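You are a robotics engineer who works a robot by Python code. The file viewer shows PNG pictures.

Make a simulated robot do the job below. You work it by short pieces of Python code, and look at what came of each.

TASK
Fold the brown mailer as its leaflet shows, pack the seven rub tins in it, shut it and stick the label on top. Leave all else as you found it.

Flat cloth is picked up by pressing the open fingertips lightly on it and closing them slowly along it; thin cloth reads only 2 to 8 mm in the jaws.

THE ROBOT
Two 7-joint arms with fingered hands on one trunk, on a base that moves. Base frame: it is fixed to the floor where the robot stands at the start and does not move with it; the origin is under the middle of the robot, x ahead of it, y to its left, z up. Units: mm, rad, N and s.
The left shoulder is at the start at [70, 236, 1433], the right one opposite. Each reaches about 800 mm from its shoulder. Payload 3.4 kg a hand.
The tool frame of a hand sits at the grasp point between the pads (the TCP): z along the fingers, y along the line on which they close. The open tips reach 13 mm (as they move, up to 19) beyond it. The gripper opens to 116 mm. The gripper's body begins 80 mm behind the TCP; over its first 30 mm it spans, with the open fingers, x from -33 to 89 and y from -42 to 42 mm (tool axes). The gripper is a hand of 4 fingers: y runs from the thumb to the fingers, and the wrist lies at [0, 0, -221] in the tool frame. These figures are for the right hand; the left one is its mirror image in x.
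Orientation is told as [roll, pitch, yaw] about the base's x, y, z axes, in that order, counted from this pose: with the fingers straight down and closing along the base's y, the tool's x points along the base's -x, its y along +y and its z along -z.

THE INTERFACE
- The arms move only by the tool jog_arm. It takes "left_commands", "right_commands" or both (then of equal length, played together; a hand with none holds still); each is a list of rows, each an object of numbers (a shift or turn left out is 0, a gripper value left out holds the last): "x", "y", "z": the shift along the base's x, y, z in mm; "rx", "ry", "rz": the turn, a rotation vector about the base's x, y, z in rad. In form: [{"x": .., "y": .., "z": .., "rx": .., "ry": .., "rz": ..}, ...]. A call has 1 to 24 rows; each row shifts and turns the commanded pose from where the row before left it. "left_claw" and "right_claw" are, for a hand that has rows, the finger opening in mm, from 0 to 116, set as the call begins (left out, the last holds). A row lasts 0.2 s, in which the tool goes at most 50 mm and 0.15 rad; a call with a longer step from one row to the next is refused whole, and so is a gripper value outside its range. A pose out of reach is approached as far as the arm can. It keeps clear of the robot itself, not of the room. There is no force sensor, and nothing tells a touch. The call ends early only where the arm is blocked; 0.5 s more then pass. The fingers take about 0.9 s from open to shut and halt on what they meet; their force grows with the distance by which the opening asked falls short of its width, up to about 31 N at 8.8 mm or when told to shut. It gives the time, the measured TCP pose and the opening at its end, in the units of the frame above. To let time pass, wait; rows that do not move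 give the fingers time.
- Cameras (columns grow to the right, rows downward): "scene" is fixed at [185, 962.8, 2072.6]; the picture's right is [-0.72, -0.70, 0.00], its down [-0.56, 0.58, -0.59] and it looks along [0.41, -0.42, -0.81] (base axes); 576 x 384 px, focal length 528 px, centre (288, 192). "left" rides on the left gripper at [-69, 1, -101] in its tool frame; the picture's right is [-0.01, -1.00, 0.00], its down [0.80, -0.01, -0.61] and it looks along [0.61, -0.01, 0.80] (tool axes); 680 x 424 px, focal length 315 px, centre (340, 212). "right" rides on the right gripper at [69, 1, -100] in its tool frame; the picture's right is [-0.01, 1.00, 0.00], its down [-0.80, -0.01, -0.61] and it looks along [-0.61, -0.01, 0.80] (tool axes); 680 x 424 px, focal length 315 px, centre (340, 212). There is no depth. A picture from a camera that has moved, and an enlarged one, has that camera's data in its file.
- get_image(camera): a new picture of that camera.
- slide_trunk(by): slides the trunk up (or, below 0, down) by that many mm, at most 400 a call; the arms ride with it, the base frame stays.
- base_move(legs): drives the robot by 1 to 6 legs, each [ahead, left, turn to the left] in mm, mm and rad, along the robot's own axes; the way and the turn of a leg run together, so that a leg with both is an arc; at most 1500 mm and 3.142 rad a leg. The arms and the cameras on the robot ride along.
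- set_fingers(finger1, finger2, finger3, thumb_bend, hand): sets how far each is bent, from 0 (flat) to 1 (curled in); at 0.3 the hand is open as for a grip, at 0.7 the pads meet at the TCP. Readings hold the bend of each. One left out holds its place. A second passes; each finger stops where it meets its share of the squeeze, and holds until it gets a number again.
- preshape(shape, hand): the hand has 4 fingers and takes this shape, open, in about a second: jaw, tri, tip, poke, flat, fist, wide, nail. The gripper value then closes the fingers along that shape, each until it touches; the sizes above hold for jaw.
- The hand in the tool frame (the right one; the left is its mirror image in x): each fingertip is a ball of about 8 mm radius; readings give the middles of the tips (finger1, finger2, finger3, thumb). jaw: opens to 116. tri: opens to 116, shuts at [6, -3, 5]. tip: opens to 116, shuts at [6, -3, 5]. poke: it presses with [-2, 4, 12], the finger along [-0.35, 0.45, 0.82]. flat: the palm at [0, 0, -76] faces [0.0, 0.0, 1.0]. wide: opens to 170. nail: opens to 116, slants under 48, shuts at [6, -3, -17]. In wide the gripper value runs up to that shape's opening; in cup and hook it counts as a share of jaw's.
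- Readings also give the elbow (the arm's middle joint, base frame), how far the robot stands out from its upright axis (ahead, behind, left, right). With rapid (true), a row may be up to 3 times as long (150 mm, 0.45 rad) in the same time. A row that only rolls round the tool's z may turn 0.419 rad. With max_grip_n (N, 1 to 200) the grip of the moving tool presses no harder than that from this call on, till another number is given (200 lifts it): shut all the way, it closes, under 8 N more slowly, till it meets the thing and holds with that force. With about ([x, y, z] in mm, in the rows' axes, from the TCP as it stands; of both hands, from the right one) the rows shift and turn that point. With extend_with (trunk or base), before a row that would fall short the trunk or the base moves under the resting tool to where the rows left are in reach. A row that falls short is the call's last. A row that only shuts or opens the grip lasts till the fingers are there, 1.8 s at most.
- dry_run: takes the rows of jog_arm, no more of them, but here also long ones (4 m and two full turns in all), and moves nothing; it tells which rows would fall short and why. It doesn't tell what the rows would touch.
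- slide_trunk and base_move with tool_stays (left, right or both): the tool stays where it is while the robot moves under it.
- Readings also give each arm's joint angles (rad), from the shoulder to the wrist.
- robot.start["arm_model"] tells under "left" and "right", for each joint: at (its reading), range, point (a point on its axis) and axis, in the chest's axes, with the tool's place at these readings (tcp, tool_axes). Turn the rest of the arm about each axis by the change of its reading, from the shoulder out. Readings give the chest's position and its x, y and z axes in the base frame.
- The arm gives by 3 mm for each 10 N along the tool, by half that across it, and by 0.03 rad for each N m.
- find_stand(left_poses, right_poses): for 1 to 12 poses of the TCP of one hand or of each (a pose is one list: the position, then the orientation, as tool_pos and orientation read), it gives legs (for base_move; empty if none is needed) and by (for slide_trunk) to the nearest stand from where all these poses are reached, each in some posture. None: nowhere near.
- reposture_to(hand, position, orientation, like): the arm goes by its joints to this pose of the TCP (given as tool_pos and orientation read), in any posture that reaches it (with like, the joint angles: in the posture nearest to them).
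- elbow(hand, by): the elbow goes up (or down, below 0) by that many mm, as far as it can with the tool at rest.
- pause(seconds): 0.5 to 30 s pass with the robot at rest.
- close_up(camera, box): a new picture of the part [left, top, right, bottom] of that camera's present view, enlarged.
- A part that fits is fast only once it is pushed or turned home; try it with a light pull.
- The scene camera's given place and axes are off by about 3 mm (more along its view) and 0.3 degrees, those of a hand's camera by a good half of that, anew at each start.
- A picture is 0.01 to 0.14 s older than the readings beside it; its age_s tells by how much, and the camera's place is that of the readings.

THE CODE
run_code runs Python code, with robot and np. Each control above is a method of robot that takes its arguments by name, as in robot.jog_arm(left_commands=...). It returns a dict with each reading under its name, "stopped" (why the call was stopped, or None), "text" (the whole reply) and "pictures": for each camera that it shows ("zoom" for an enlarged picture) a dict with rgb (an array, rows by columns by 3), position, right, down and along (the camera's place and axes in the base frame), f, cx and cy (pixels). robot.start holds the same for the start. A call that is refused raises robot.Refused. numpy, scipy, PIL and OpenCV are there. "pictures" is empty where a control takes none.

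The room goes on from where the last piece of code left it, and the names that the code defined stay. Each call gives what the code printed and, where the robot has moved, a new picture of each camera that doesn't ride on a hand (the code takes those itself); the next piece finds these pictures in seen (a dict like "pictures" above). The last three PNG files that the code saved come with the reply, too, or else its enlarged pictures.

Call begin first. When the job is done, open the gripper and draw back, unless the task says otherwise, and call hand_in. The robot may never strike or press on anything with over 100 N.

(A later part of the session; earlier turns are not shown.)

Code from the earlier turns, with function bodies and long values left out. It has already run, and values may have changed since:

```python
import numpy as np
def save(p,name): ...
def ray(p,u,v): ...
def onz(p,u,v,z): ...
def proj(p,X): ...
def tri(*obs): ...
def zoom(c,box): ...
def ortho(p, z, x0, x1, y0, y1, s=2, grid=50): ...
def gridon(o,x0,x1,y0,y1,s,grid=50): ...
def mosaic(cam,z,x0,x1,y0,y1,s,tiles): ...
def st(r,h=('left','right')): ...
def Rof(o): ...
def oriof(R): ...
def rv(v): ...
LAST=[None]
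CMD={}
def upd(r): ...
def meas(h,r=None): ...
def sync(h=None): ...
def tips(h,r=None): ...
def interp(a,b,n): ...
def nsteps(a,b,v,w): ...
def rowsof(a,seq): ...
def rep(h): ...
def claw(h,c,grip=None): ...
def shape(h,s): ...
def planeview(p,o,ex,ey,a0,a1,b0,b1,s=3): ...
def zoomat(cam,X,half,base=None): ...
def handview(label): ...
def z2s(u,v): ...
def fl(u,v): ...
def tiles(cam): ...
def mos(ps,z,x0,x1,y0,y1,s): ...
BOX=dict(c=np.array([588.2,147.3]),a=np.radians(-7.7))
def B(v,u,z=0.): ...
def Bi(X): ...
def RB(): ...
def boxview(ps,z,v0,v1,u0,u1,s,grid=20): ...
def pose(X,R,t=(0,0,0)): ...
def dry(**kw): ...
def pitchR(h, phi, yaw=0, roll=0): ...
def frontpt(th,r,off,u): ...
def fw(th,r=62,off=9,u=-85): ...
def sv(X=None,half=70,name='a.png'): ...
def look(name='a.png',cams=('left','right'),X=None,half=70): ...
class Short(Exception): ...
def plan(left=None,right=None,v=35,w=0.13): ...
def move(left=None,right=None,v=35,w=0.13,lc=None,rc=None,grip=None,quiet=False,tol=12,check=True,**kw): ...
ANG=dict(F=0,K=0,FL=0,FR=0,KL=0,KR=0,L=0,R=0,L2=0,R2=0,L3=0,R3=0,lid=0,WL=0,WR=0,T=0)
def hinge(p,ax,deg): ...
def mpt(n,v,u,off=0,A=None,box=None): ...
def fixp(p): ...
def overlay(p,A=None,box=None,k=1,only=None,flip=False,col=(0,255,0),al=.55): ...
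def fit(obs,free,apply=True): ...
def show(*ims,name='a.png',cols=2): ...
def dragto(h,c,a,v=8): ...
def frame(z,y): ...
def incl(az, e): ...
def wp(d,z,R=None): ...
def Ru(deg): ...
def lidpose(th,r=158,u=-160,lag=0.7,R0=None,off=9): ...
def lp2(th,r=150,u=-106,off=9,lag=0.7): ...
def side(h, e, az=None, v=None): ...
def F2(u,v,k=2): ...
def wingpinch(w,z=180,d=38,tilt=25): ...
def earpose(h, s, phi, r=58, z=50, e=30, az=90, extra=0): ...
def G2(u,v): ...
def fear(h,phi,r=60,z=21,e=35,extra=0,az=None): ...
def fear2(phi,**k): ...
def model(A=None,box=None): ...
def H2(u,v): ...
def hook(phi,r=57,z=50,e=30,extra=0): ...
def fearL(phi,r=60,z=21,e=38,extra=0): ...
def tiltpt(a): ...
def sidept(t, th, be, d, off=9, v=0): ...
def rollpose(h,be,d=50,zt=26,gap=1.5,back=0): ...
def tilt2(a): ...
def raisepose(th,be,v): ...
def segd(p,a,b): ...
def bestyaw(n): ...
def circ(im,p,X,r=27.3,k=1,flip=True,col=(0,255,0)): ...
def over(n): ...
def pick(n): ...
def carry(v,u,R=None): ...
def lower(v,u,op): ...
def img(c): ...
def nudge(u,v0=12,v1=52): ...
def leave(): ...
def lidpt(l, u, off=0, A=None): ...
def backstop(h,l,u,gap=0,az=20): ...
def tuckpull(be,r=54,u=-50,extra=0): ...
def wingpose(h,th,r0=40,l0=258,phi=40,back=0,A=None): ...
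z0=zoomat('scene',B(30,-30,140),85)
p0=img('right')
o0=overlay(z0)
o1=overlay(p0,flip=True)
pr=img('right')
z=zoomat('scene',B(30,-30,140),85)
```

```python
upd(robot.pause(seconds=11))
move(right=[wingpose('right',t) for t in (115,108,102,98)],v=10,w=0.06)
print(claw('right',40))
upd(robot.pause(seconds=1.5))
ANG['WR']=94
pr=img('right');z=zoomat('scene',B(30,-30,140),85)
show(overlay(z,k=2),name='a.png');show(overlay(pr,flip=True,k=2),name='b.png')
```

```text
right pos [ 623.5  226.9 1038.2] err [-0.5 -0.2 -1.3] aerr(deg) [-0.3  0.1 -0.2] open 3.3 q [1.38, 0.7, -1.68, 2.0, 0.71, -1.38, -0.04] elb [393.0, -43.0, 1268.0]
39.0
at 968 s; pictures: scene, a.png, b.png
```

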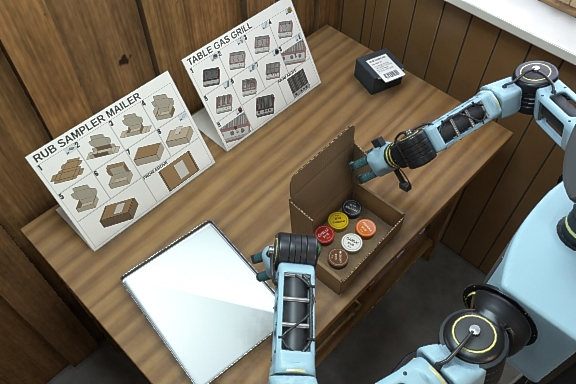

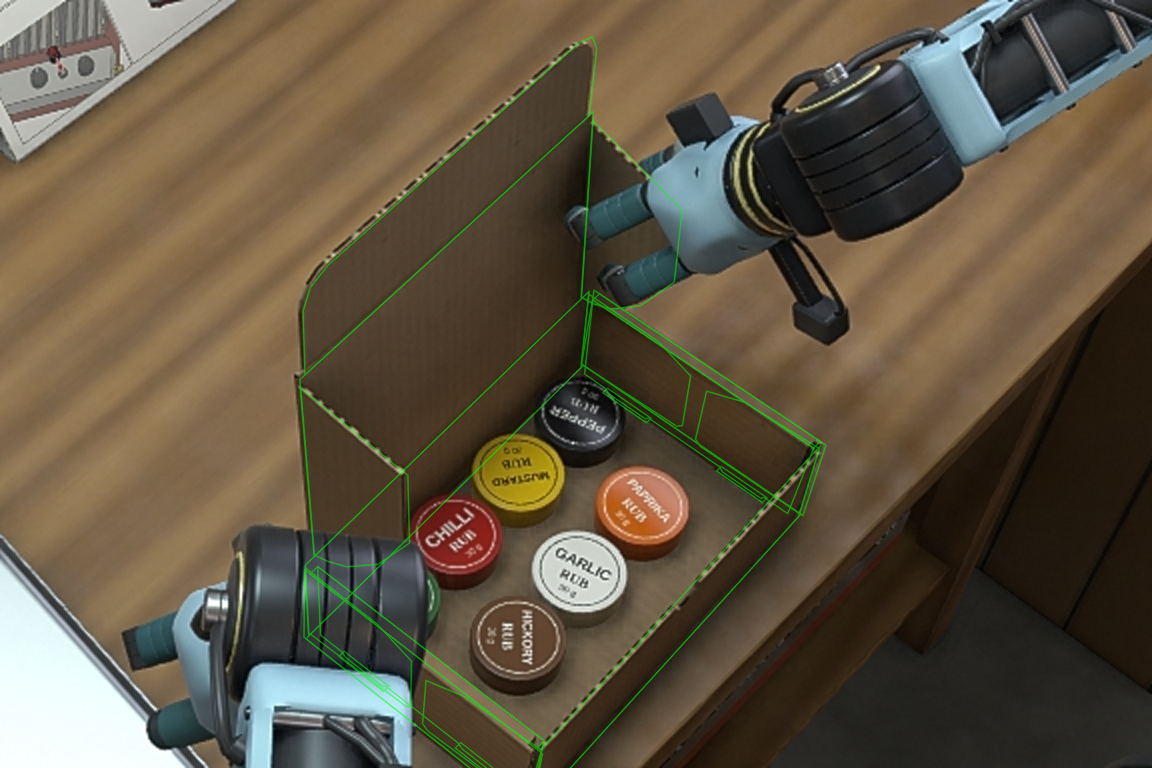

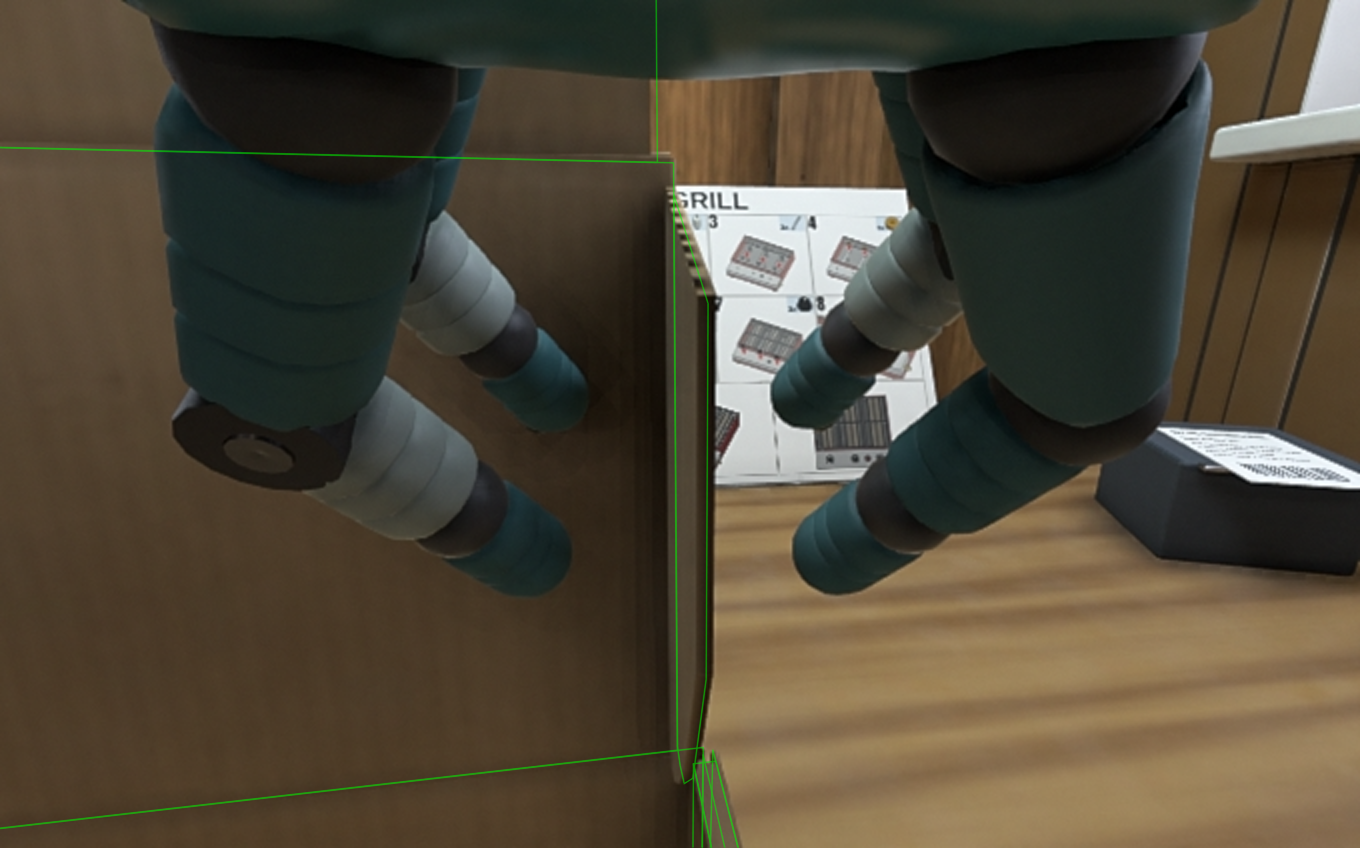

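```python
move(right=wingpose('right',98,back=75),v=20)
def tuckpose(be,r0=38,u0=0,phi=32,back=0,A=None):
    AA=dict(A or {});AA['T']=be
    T=model(AA)[1]['T'];ph=np.radians(phi)
    d=T[:3,:3]@np.array([-np.cos(ph),np.sin(ph),0]);y=-T[:3,2]
    R=np.stack([np.cross(y,d),y,d],1)
    X=(T@np.array([317+r0,u0,0,1]))[:3]
    return (X-back*d,R)
for be in (0,50,100):
    p,R=tuckpose(be);print(be,Bi(p),np.round(R,2).T.tolist(),'wrist',p-221*R[:,2])
print(np.round(CMD['right'][1].T,2))
mid=(B(10,-90,320),frame([0.35,0.2,-1],[0.6,0.8,0]))
print(np.round(mid[1].T,2))
dry(right=[mid,tuckpose(0,back=60),tuckpose(0)]+[tuckpose(t) for t in (25,50,75,100)])
z=zoomat('scene',B(30,0,140),85)
show(overlay(z,k=2),name='a.png')
```

```text
right pos [ 580.3  231.8 1099.7] err [ 0.1 -0.4 -0.5] aerr(deg) [-0.1  0.  -0.2] open 39.5 q [1.45, 0.74, -1.6, 2.21, 0.81, -1.55, 0.02] elb [388.0, -54.0, 1296.0]
0 [ 99.4  -0.  273.4] [[0.01, 0.85, 0.53], [1.0, 0.04, -0.07], [-0.08, 0.53, -0.85]] wrist [ 683.9  227.  1320.4]
50 [ 69.4  -0.  262. ] [[-0.41, 0.83, 0.37], [0.7, 0.03, 0.72], [0.59, 0.55, -0.59]] wrist [ 506.   220.3 1252.4]
100 [ 58.9  -0.  231.6] [[-0.56, 0.83, -0.05], [-0.1, -0.0, 0.99], [0.82, 0.56, 0.09]] wrist [ 443.7  217.9 1072.3]
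[[-0.8  0.1 -0.6]
 [ 0.1  1.  -0. ]
 [ 0.6 -0.1 -0.8]]
[[-0.8  0.6 -0.2]
 [ 0.5  0.8  0.3]
 [ 0.3  0.2 -0.9]]
every row is in reach
right fingertips at the last pose, as now bent (base frame): [[617.0, 360.0, 1118.0], [638.0, 329.0, 1120.0], [644.0, 329.0, 1065.0], [622.0, 361.0, 1063.0]]
at 970 s; pictures: scene, a.png
```

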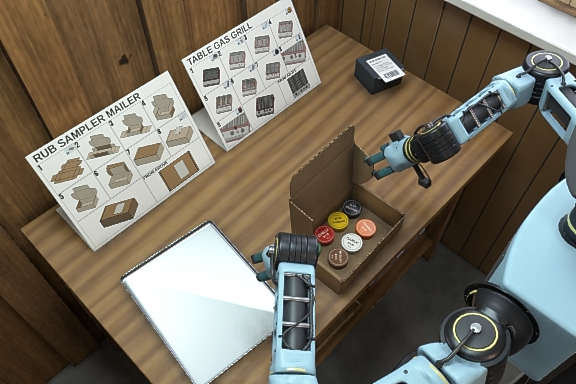

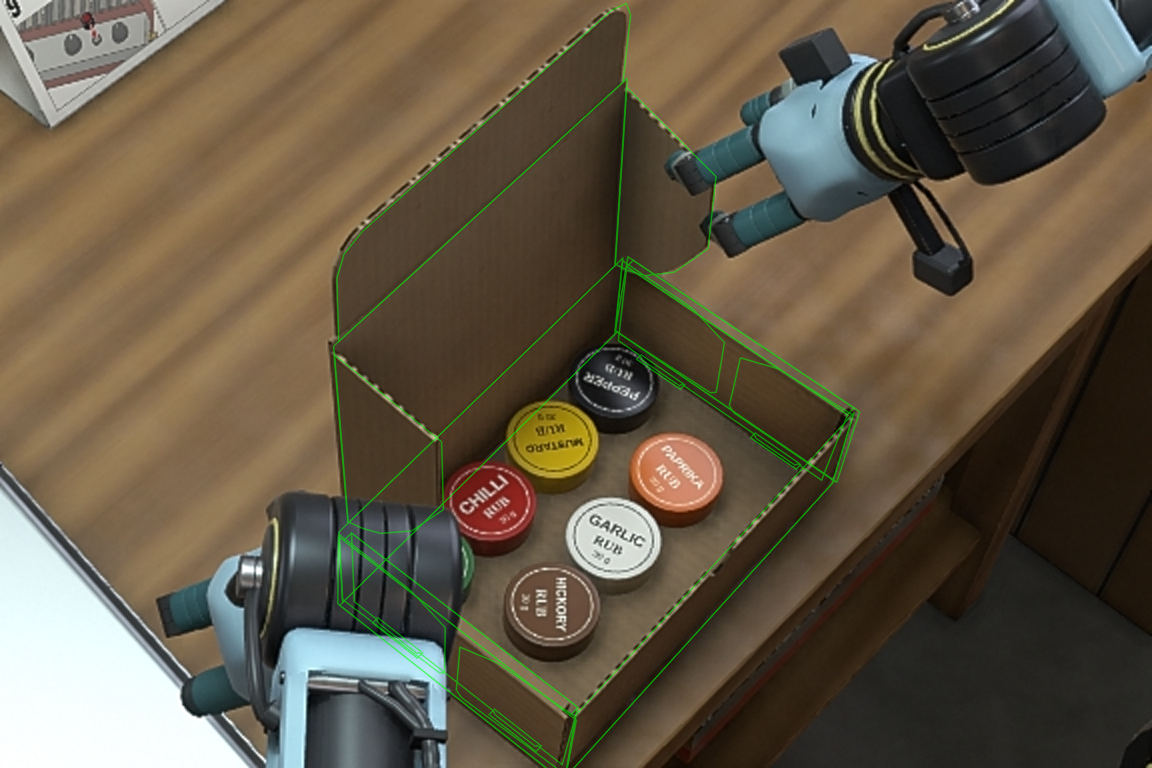

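```python
mid=(B(20,-90,335),frame([0.35,0.2,-1],[0.6,0.8,0]))
ANG['T']=2.0;ANG['lid']=-2.0
move(right=[mid,tuckpose(2,back=85)],v=25,w=0.1)
pr=img('right');z=zoomat('scene',B(30,0,170),85)
show(overlay(z,k=2),name='a.png');show(overlay(pr,flip=True,k=2),name='b.png')
```

```text
right pos [ 671.3  298.8 1204.8] err [ 0.4  0.1 -0.6] aerr(deg) [-0.2  0.6 -0. ] open 39.5 q [1.48, 0.4, -1.12, 1.11, 1.78, -1.59, 0.7] elb [431.0, 28.0, 1306.0]
at 974 s; pictures: scene, a.png, b.png
```

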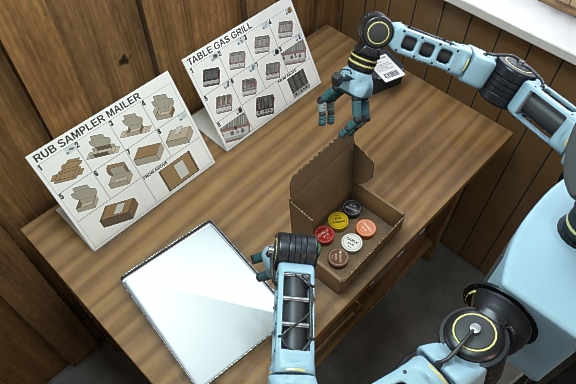

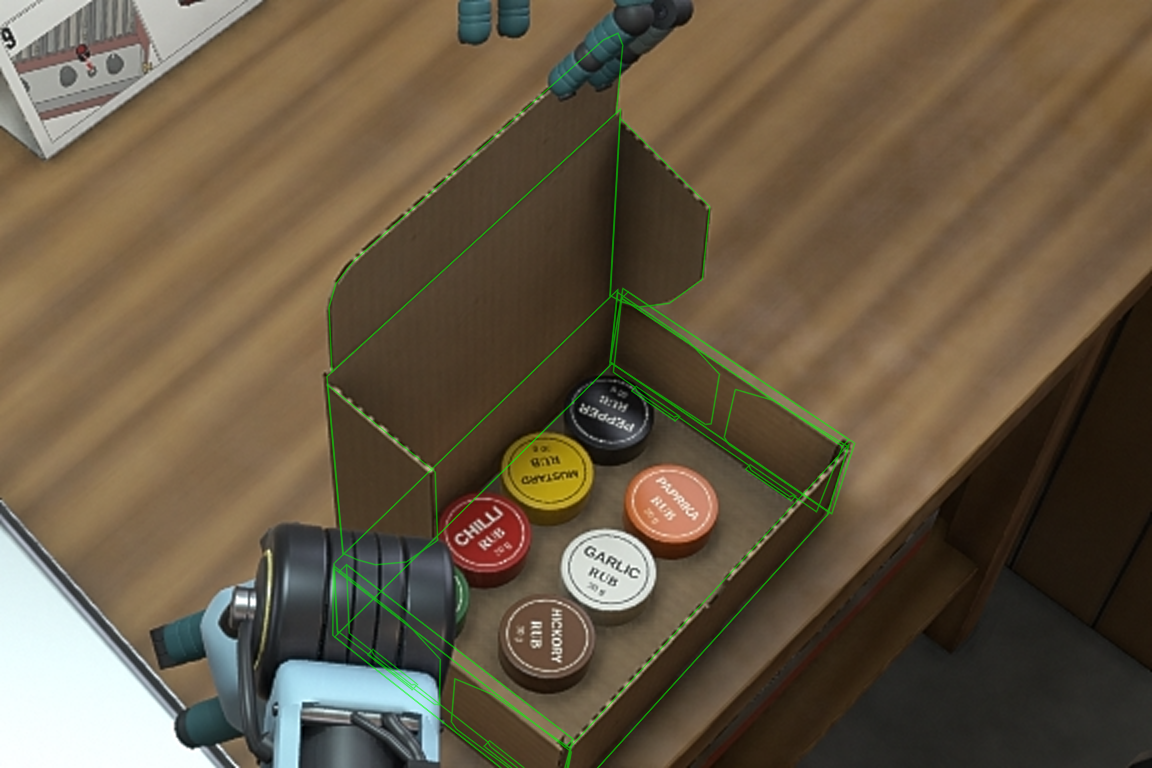

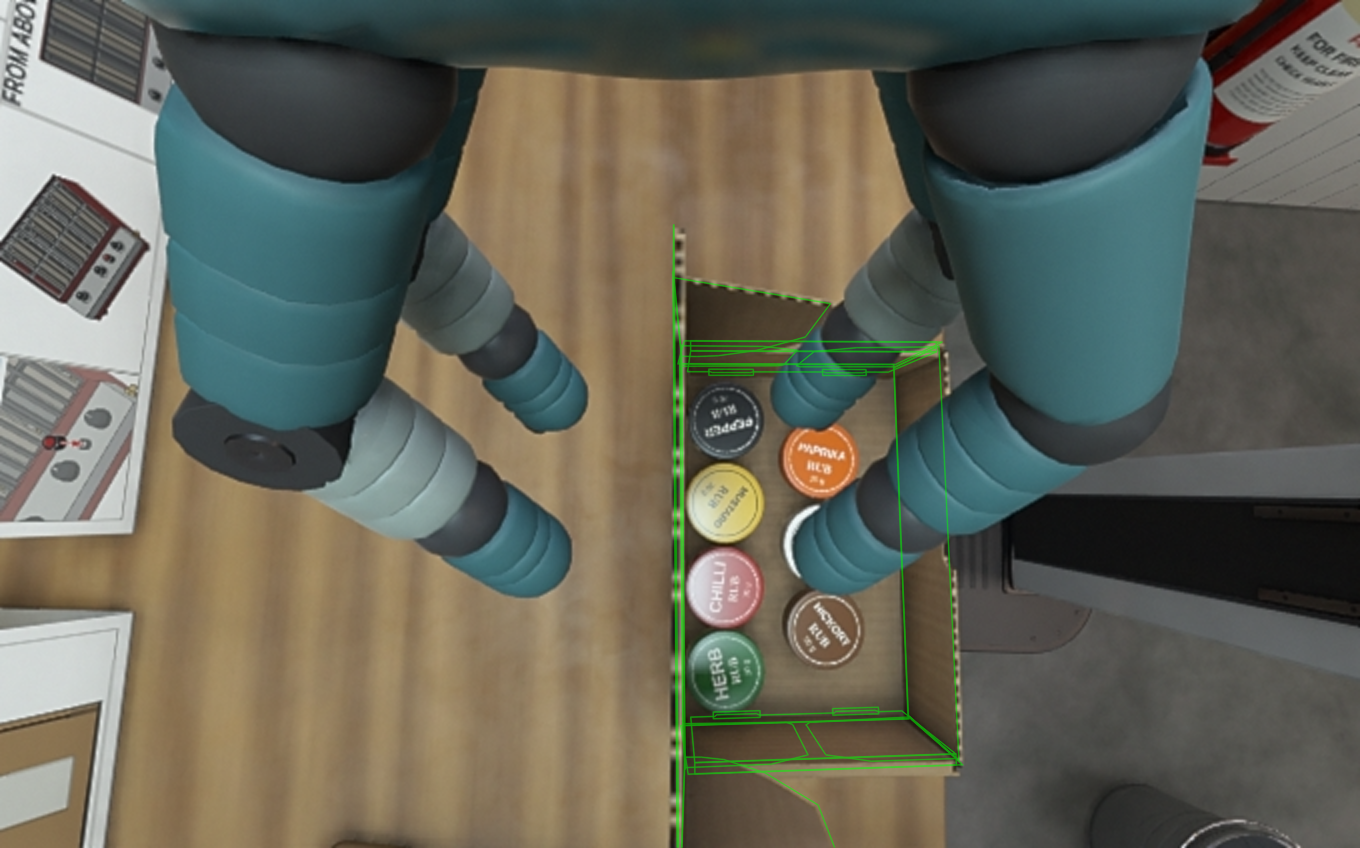

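```python
move(right=tuckpose(2),v=20)
print(claw('right',0,25),LAST[0]['right_fingertips'])
move(right=[tuckpose(t,A=dict(lid=-2+t/45)) for t in range(5,46,5)],v=10,w=0.07)
ANG['T']=45;ANG['lid']=-1
print(LAST[0]['right_fingertips'])
pr=img('right');z=zoomat('scene',B(30,0,170),85)
show(overlay(z,k=2),name='a.png');show(overlay(pr,flip=True,k=2),name='b.png')
```

```text
right pos [ 666.   344.8 1133.7] err [-0.1  1.2  0.3] aerr(deg) [ 0.   0.2 -0. ] open 39.5 q [1.35, 0.33, -1.17, 1.13, 1.69, -1.44, 0.71] elb [432.0, 49.0, 1271.0]
0.0 [[19.3, 6.8, 3.9], [-19.9, 6.4, 3.6], [-19.0, -5.6, 4.0], [19.1, -6.1, 3.8]]
right pos [ 635.1  341.2 1128. ] err [-1.4 -1.2  3.9] aerr(deg) [ 0.4  0.6 -0.6] open 0.0 q [1.17, 0.74, -1.29, 1.99, 0.91, -0.88, 1.07] elb [373.0, -51.0, 1238.0]
[[18.8, 9.3, 4.7], [-19.9, 6.4, 3.6], [-19.0, -6.7, 4.2], [18.7, -3.3, 3.5]]
at 982 s; pictures: scene, a.png, b.png
```

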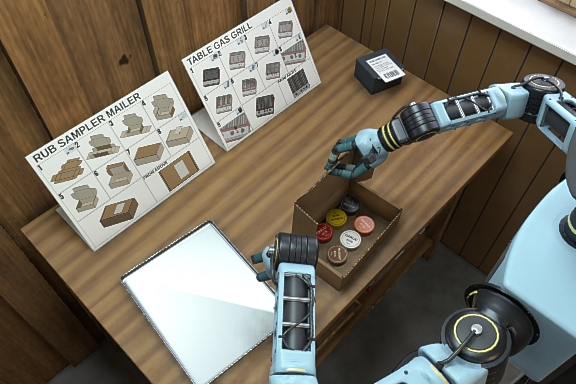

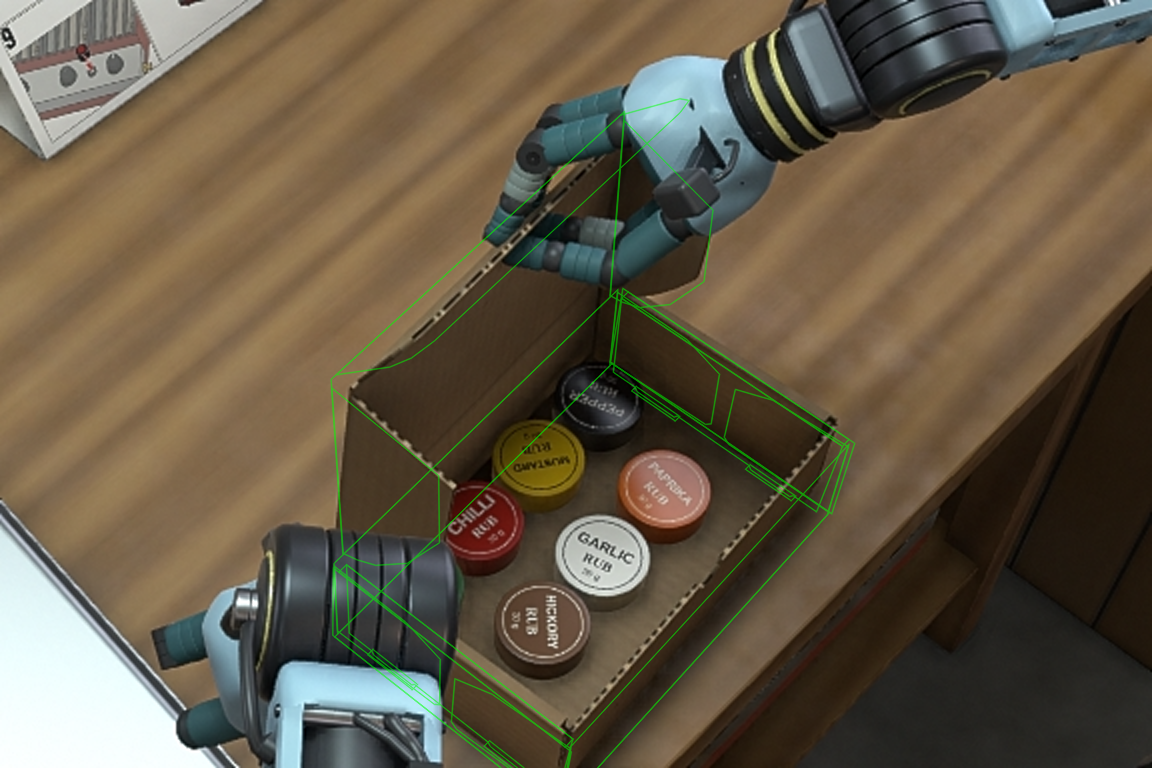

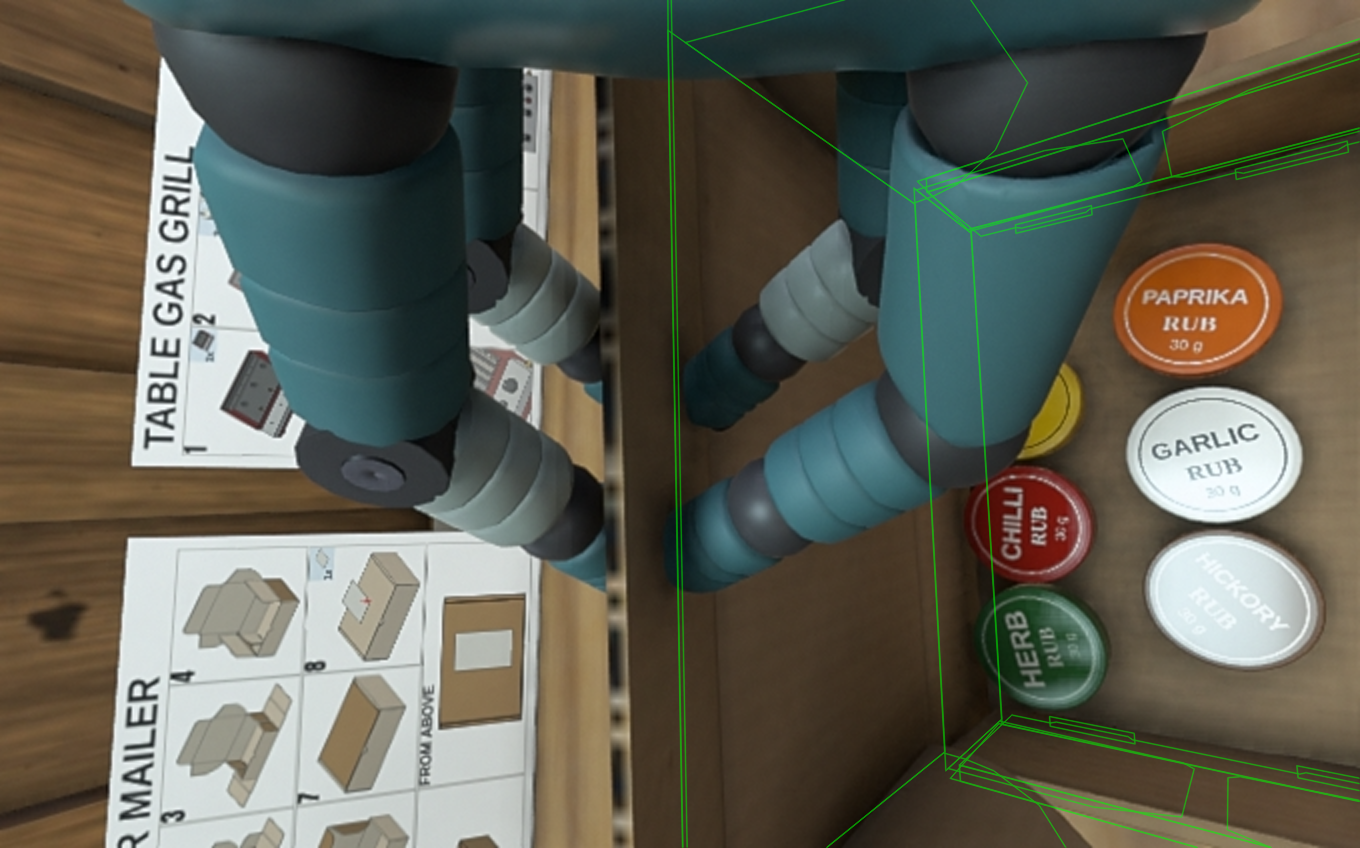

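```python
obs=[(z,(833/2,420/2),'F',(-157.6,-127.9)),(z,(566/2,727/2),'F',(-157.6,127.9)),
 (z,(351/2,390/2),'lid',(317,120.3)),(z,(455/2,488/2),'WL',(287,186)),(z,(420/2,333/2),'T',(387,98))]
fit(obs,['x','y','a','lid','T'],apply=True)
pl=img('left')
show(overlay(z,k=2),name='a.png');show(overlay(pr,flip=True,k=2),name='b.png');show(overlay(pl,flip=True,k=2),name='c.png')
```

```text
{'x': np.float64(579.0), 'y': np.float64(337.8), 'a': np.float64(4.5), 'lid': np.float64(5.7), 'T': np.float64(24.3)} res mm [-2.   0.8  0.6  1.9 -1.9  1.  -1.5  0.8  4.9 -4.6]
at 982 s; pictures: a.png, b.png, c.png
```

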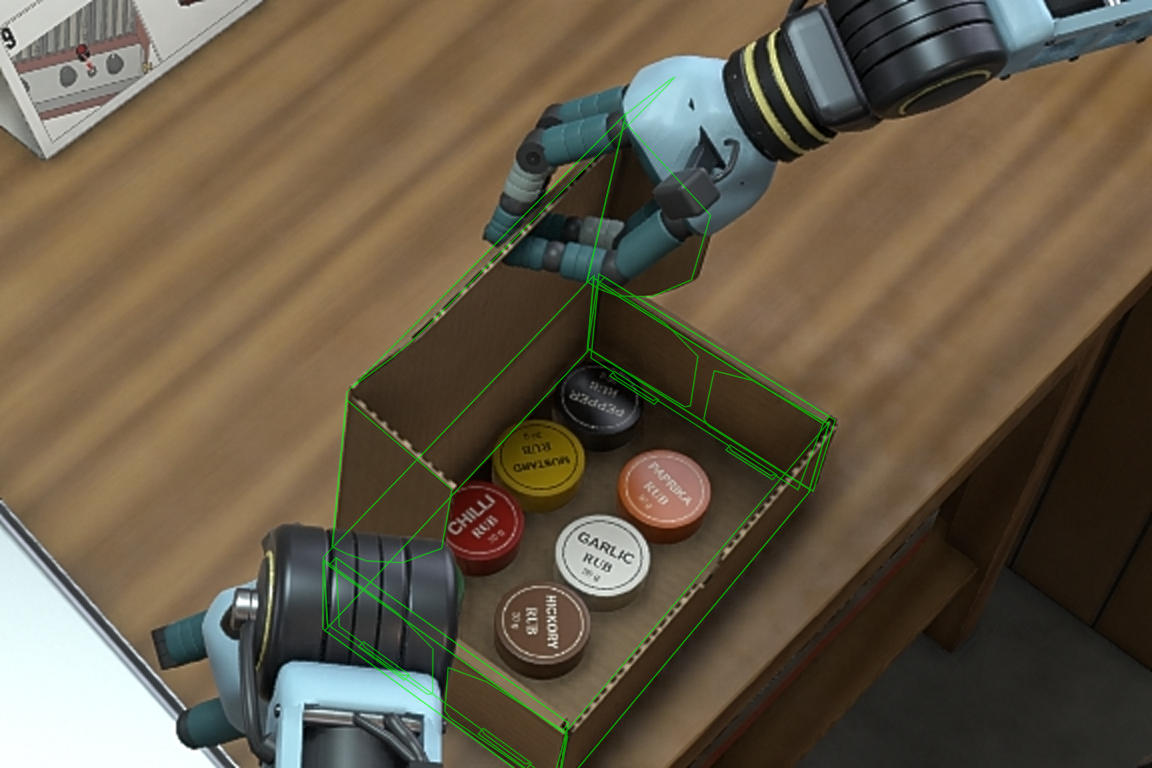

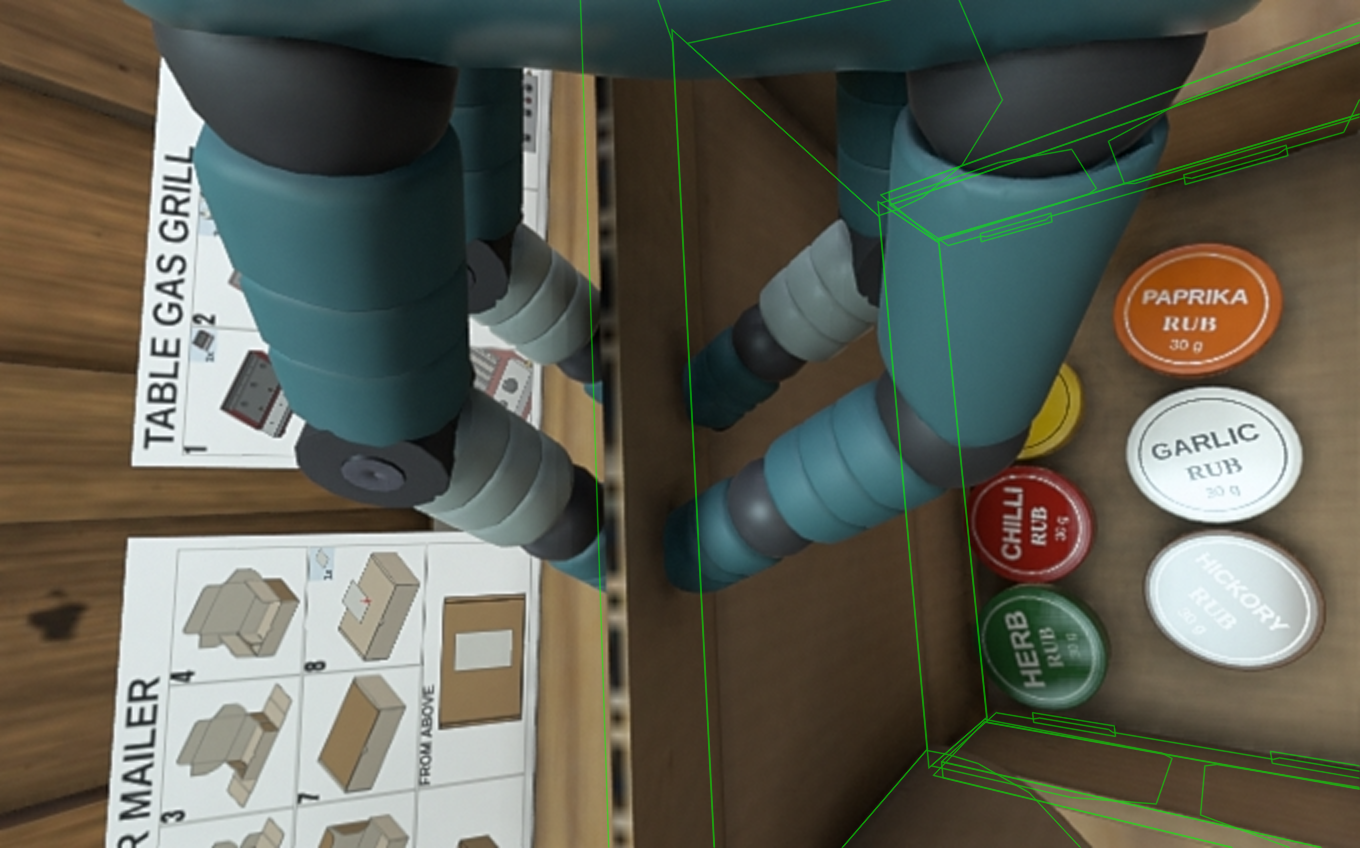

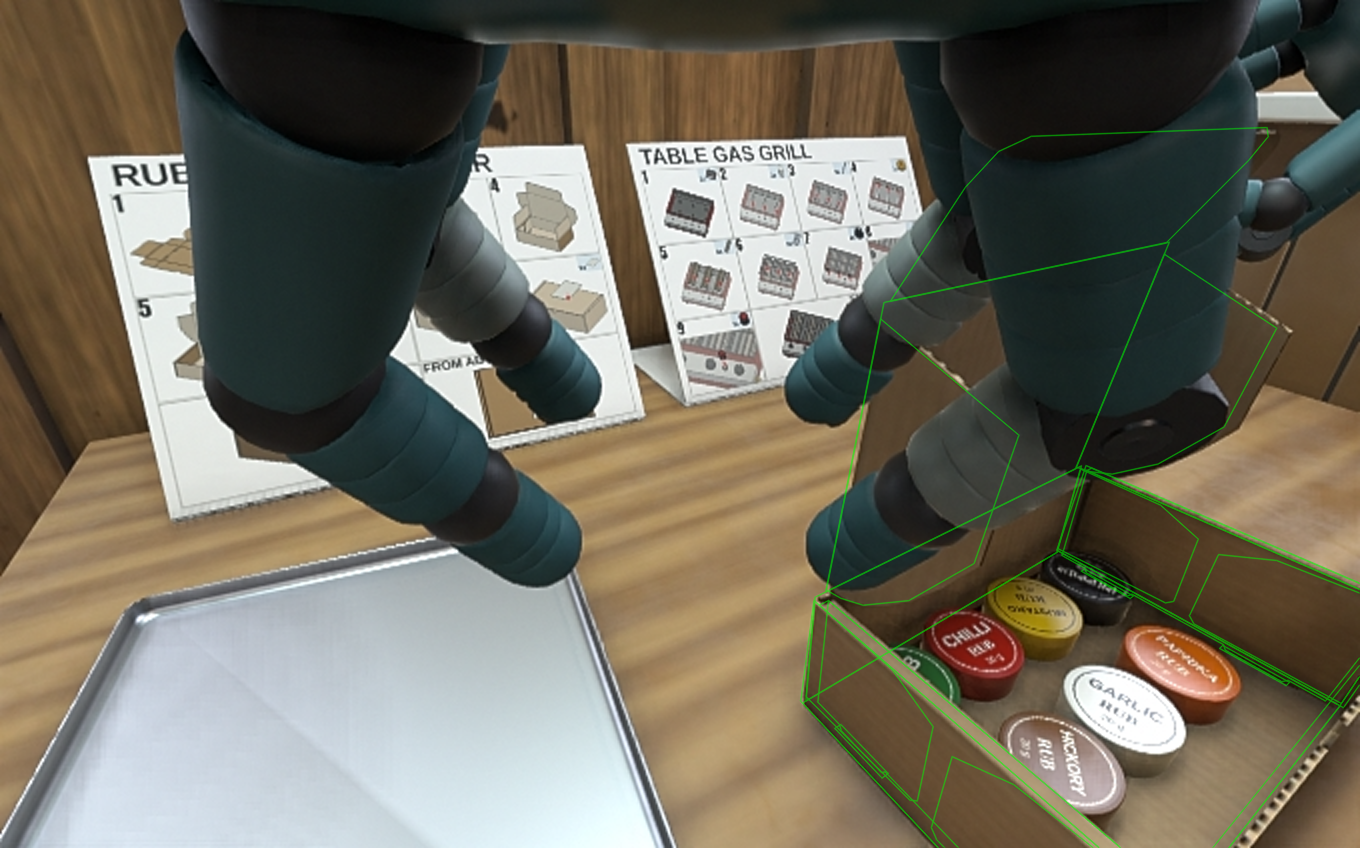

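```python
BOX['c']=np.array([566.7,339.8]);BOX['a']=np.radians(2.2);ANG['lid']=-1
move(right=[tuckpose(t,A=dict(lid=-2+t/45)) for t in (40,35,30,25,20,15)],v=8,w=0.05)
print(claw('right',40))
upd(robot.pause(seconds=1))
ANG['T']=12;ANG['lid']=0
pl=img('left');pr=img('right');z=zoomat('scene',B(30,0,170),85)
show(overlay(z,k=2),name='a.png');show(overlay(pr,flip=True,k=2),name='b.png');show(overlay(pl,flip=True,k=2),name='c.png')
```

```text
right pos [ 656.7  342.7 1132.5] err [ 0.3 -0.5 -0.3] aerr(deg) [0.2 0.1 0.2] open 0.0 q [1.3, 0.5, -1.2, 1.48, 1.55, -1.24, 0.79] elb [416.0, 1.0, 1264.0]
40.0
at 988 s; pictures: scene, a.png, b.png, c.png
```

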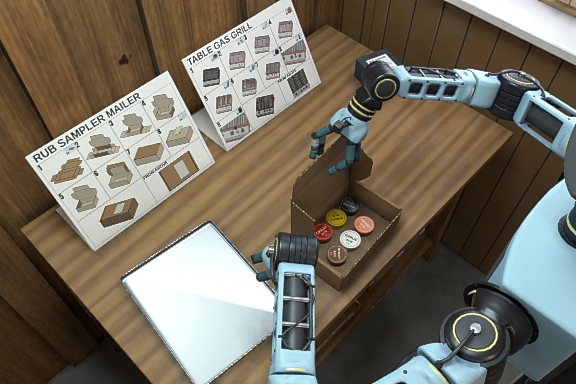

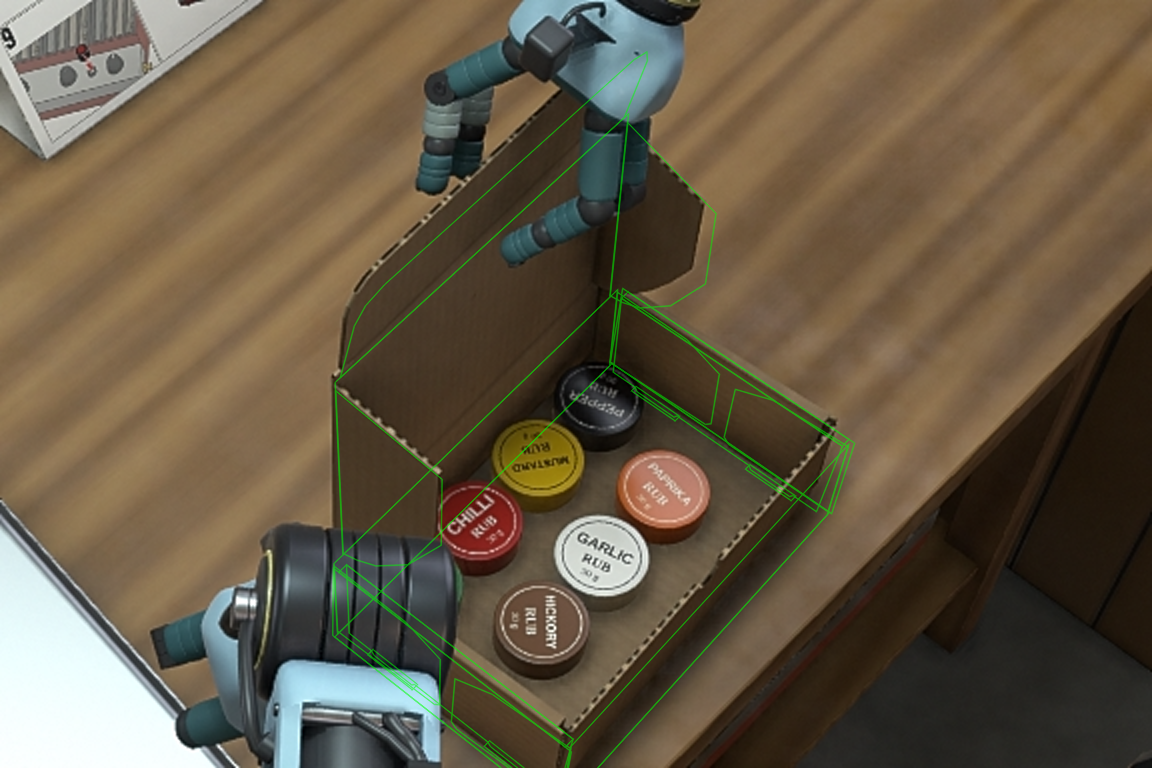

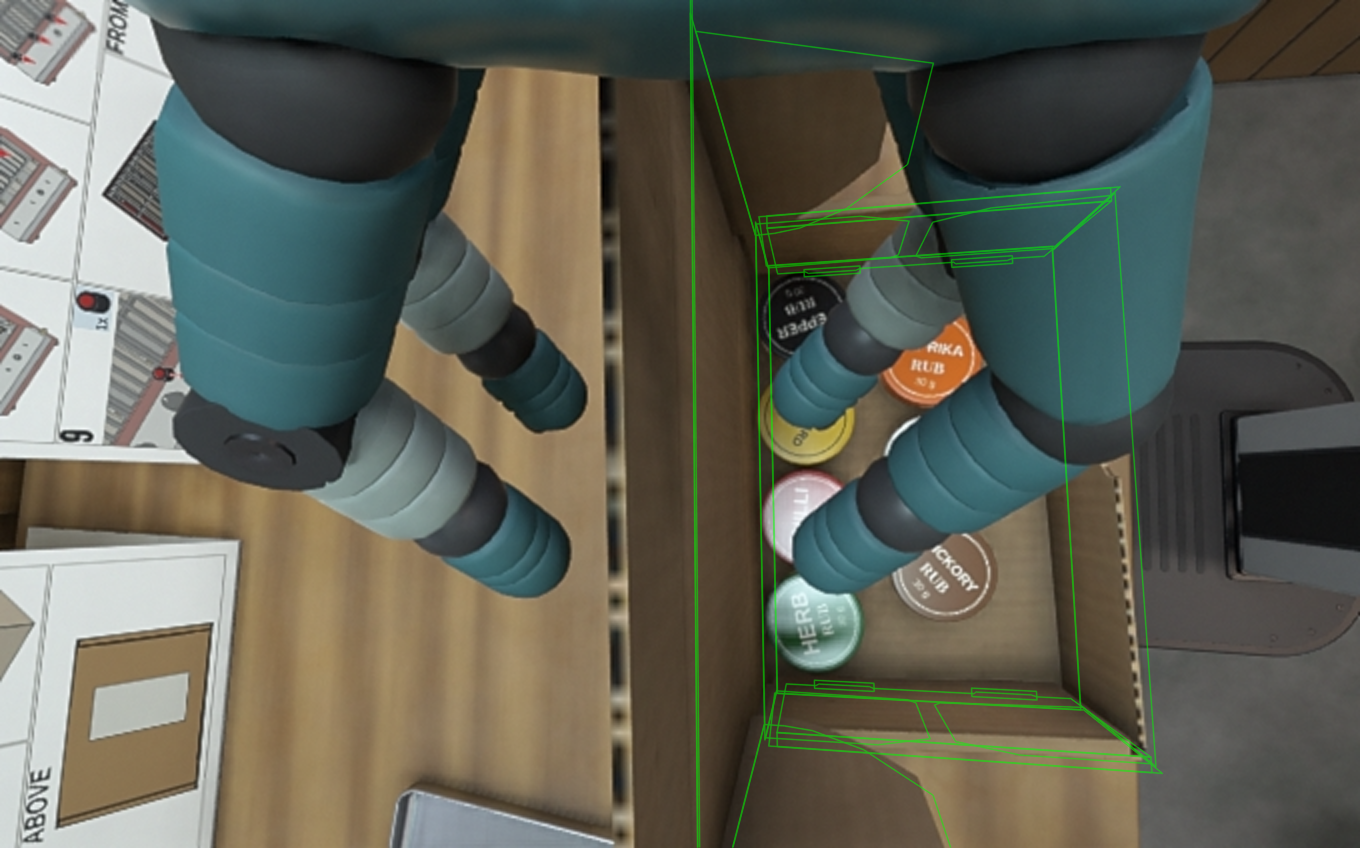

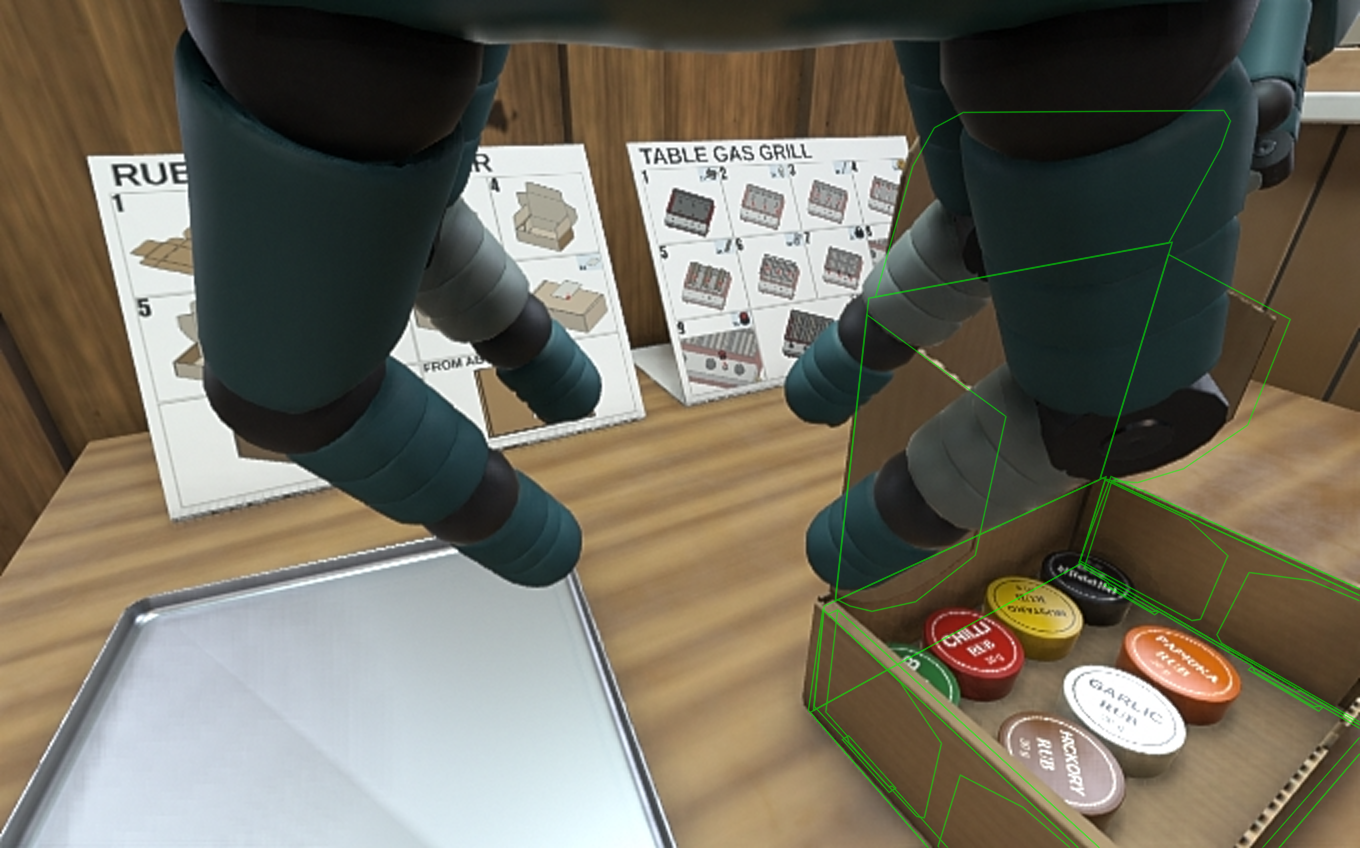

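```python
obs=[(z,(833/2,420/2),'F',(-157.6,-127.9)),(z,(566/2,727/2),'F',(-157.6,127.9)),
 (z,(335/2,373/2),'lid',(317,120.3)),(z,(441/2,471/2),'WL',(287,186)),(z,(703/2,205/2),'WR',(287,-186)),(z,(368/2,273/2),'T',(387,98)),
 (pr,F2(1141,755),'F',(-157.6,127.9)),(pl,F2(822,598),'L',(83.5,206.3))]
fit(obs,['x','y','a','lid','T'],apply=True)
RL=frame([0,-0.36,-1],[-1,0,0])
move(left=[(B(-83,150,190),RL),(B(-83,73,100),RL)],lc=36,v=25,w=0.1)
pl=img('left');z=zoomat('scene',B(0,0,120),85)
show(overlay(z,k=2),name='a.png');show(overlay(pl,flip=True,k=2),name='c.png')
```

```text
{'x': np.float64(577.6), 'y': np.float64(336.1), 'a': np.float64(3.9), 'lid': np.float64(1.6), 'T': np.float64(4.6)} res mm [ 0.8  1.8  1.2  1.5 -0.9  2.  -0.1  0.7  0.5 -1.7  1.3 -1.8  2.   2.4  2.9 -0.9]
left pos [489.3 403.5 958.7] err [-0.6  0.2 -1.3] aerr(deg) [-0.1 -0.2  0.2] open 35.4 q [1.13, 0.77, -1.59, 2.0, 1.23, -1.07, -1.83] elb [368.0, 754.0, 1228.0]
at 992 s; pictures: scene, a.png, c.png
```

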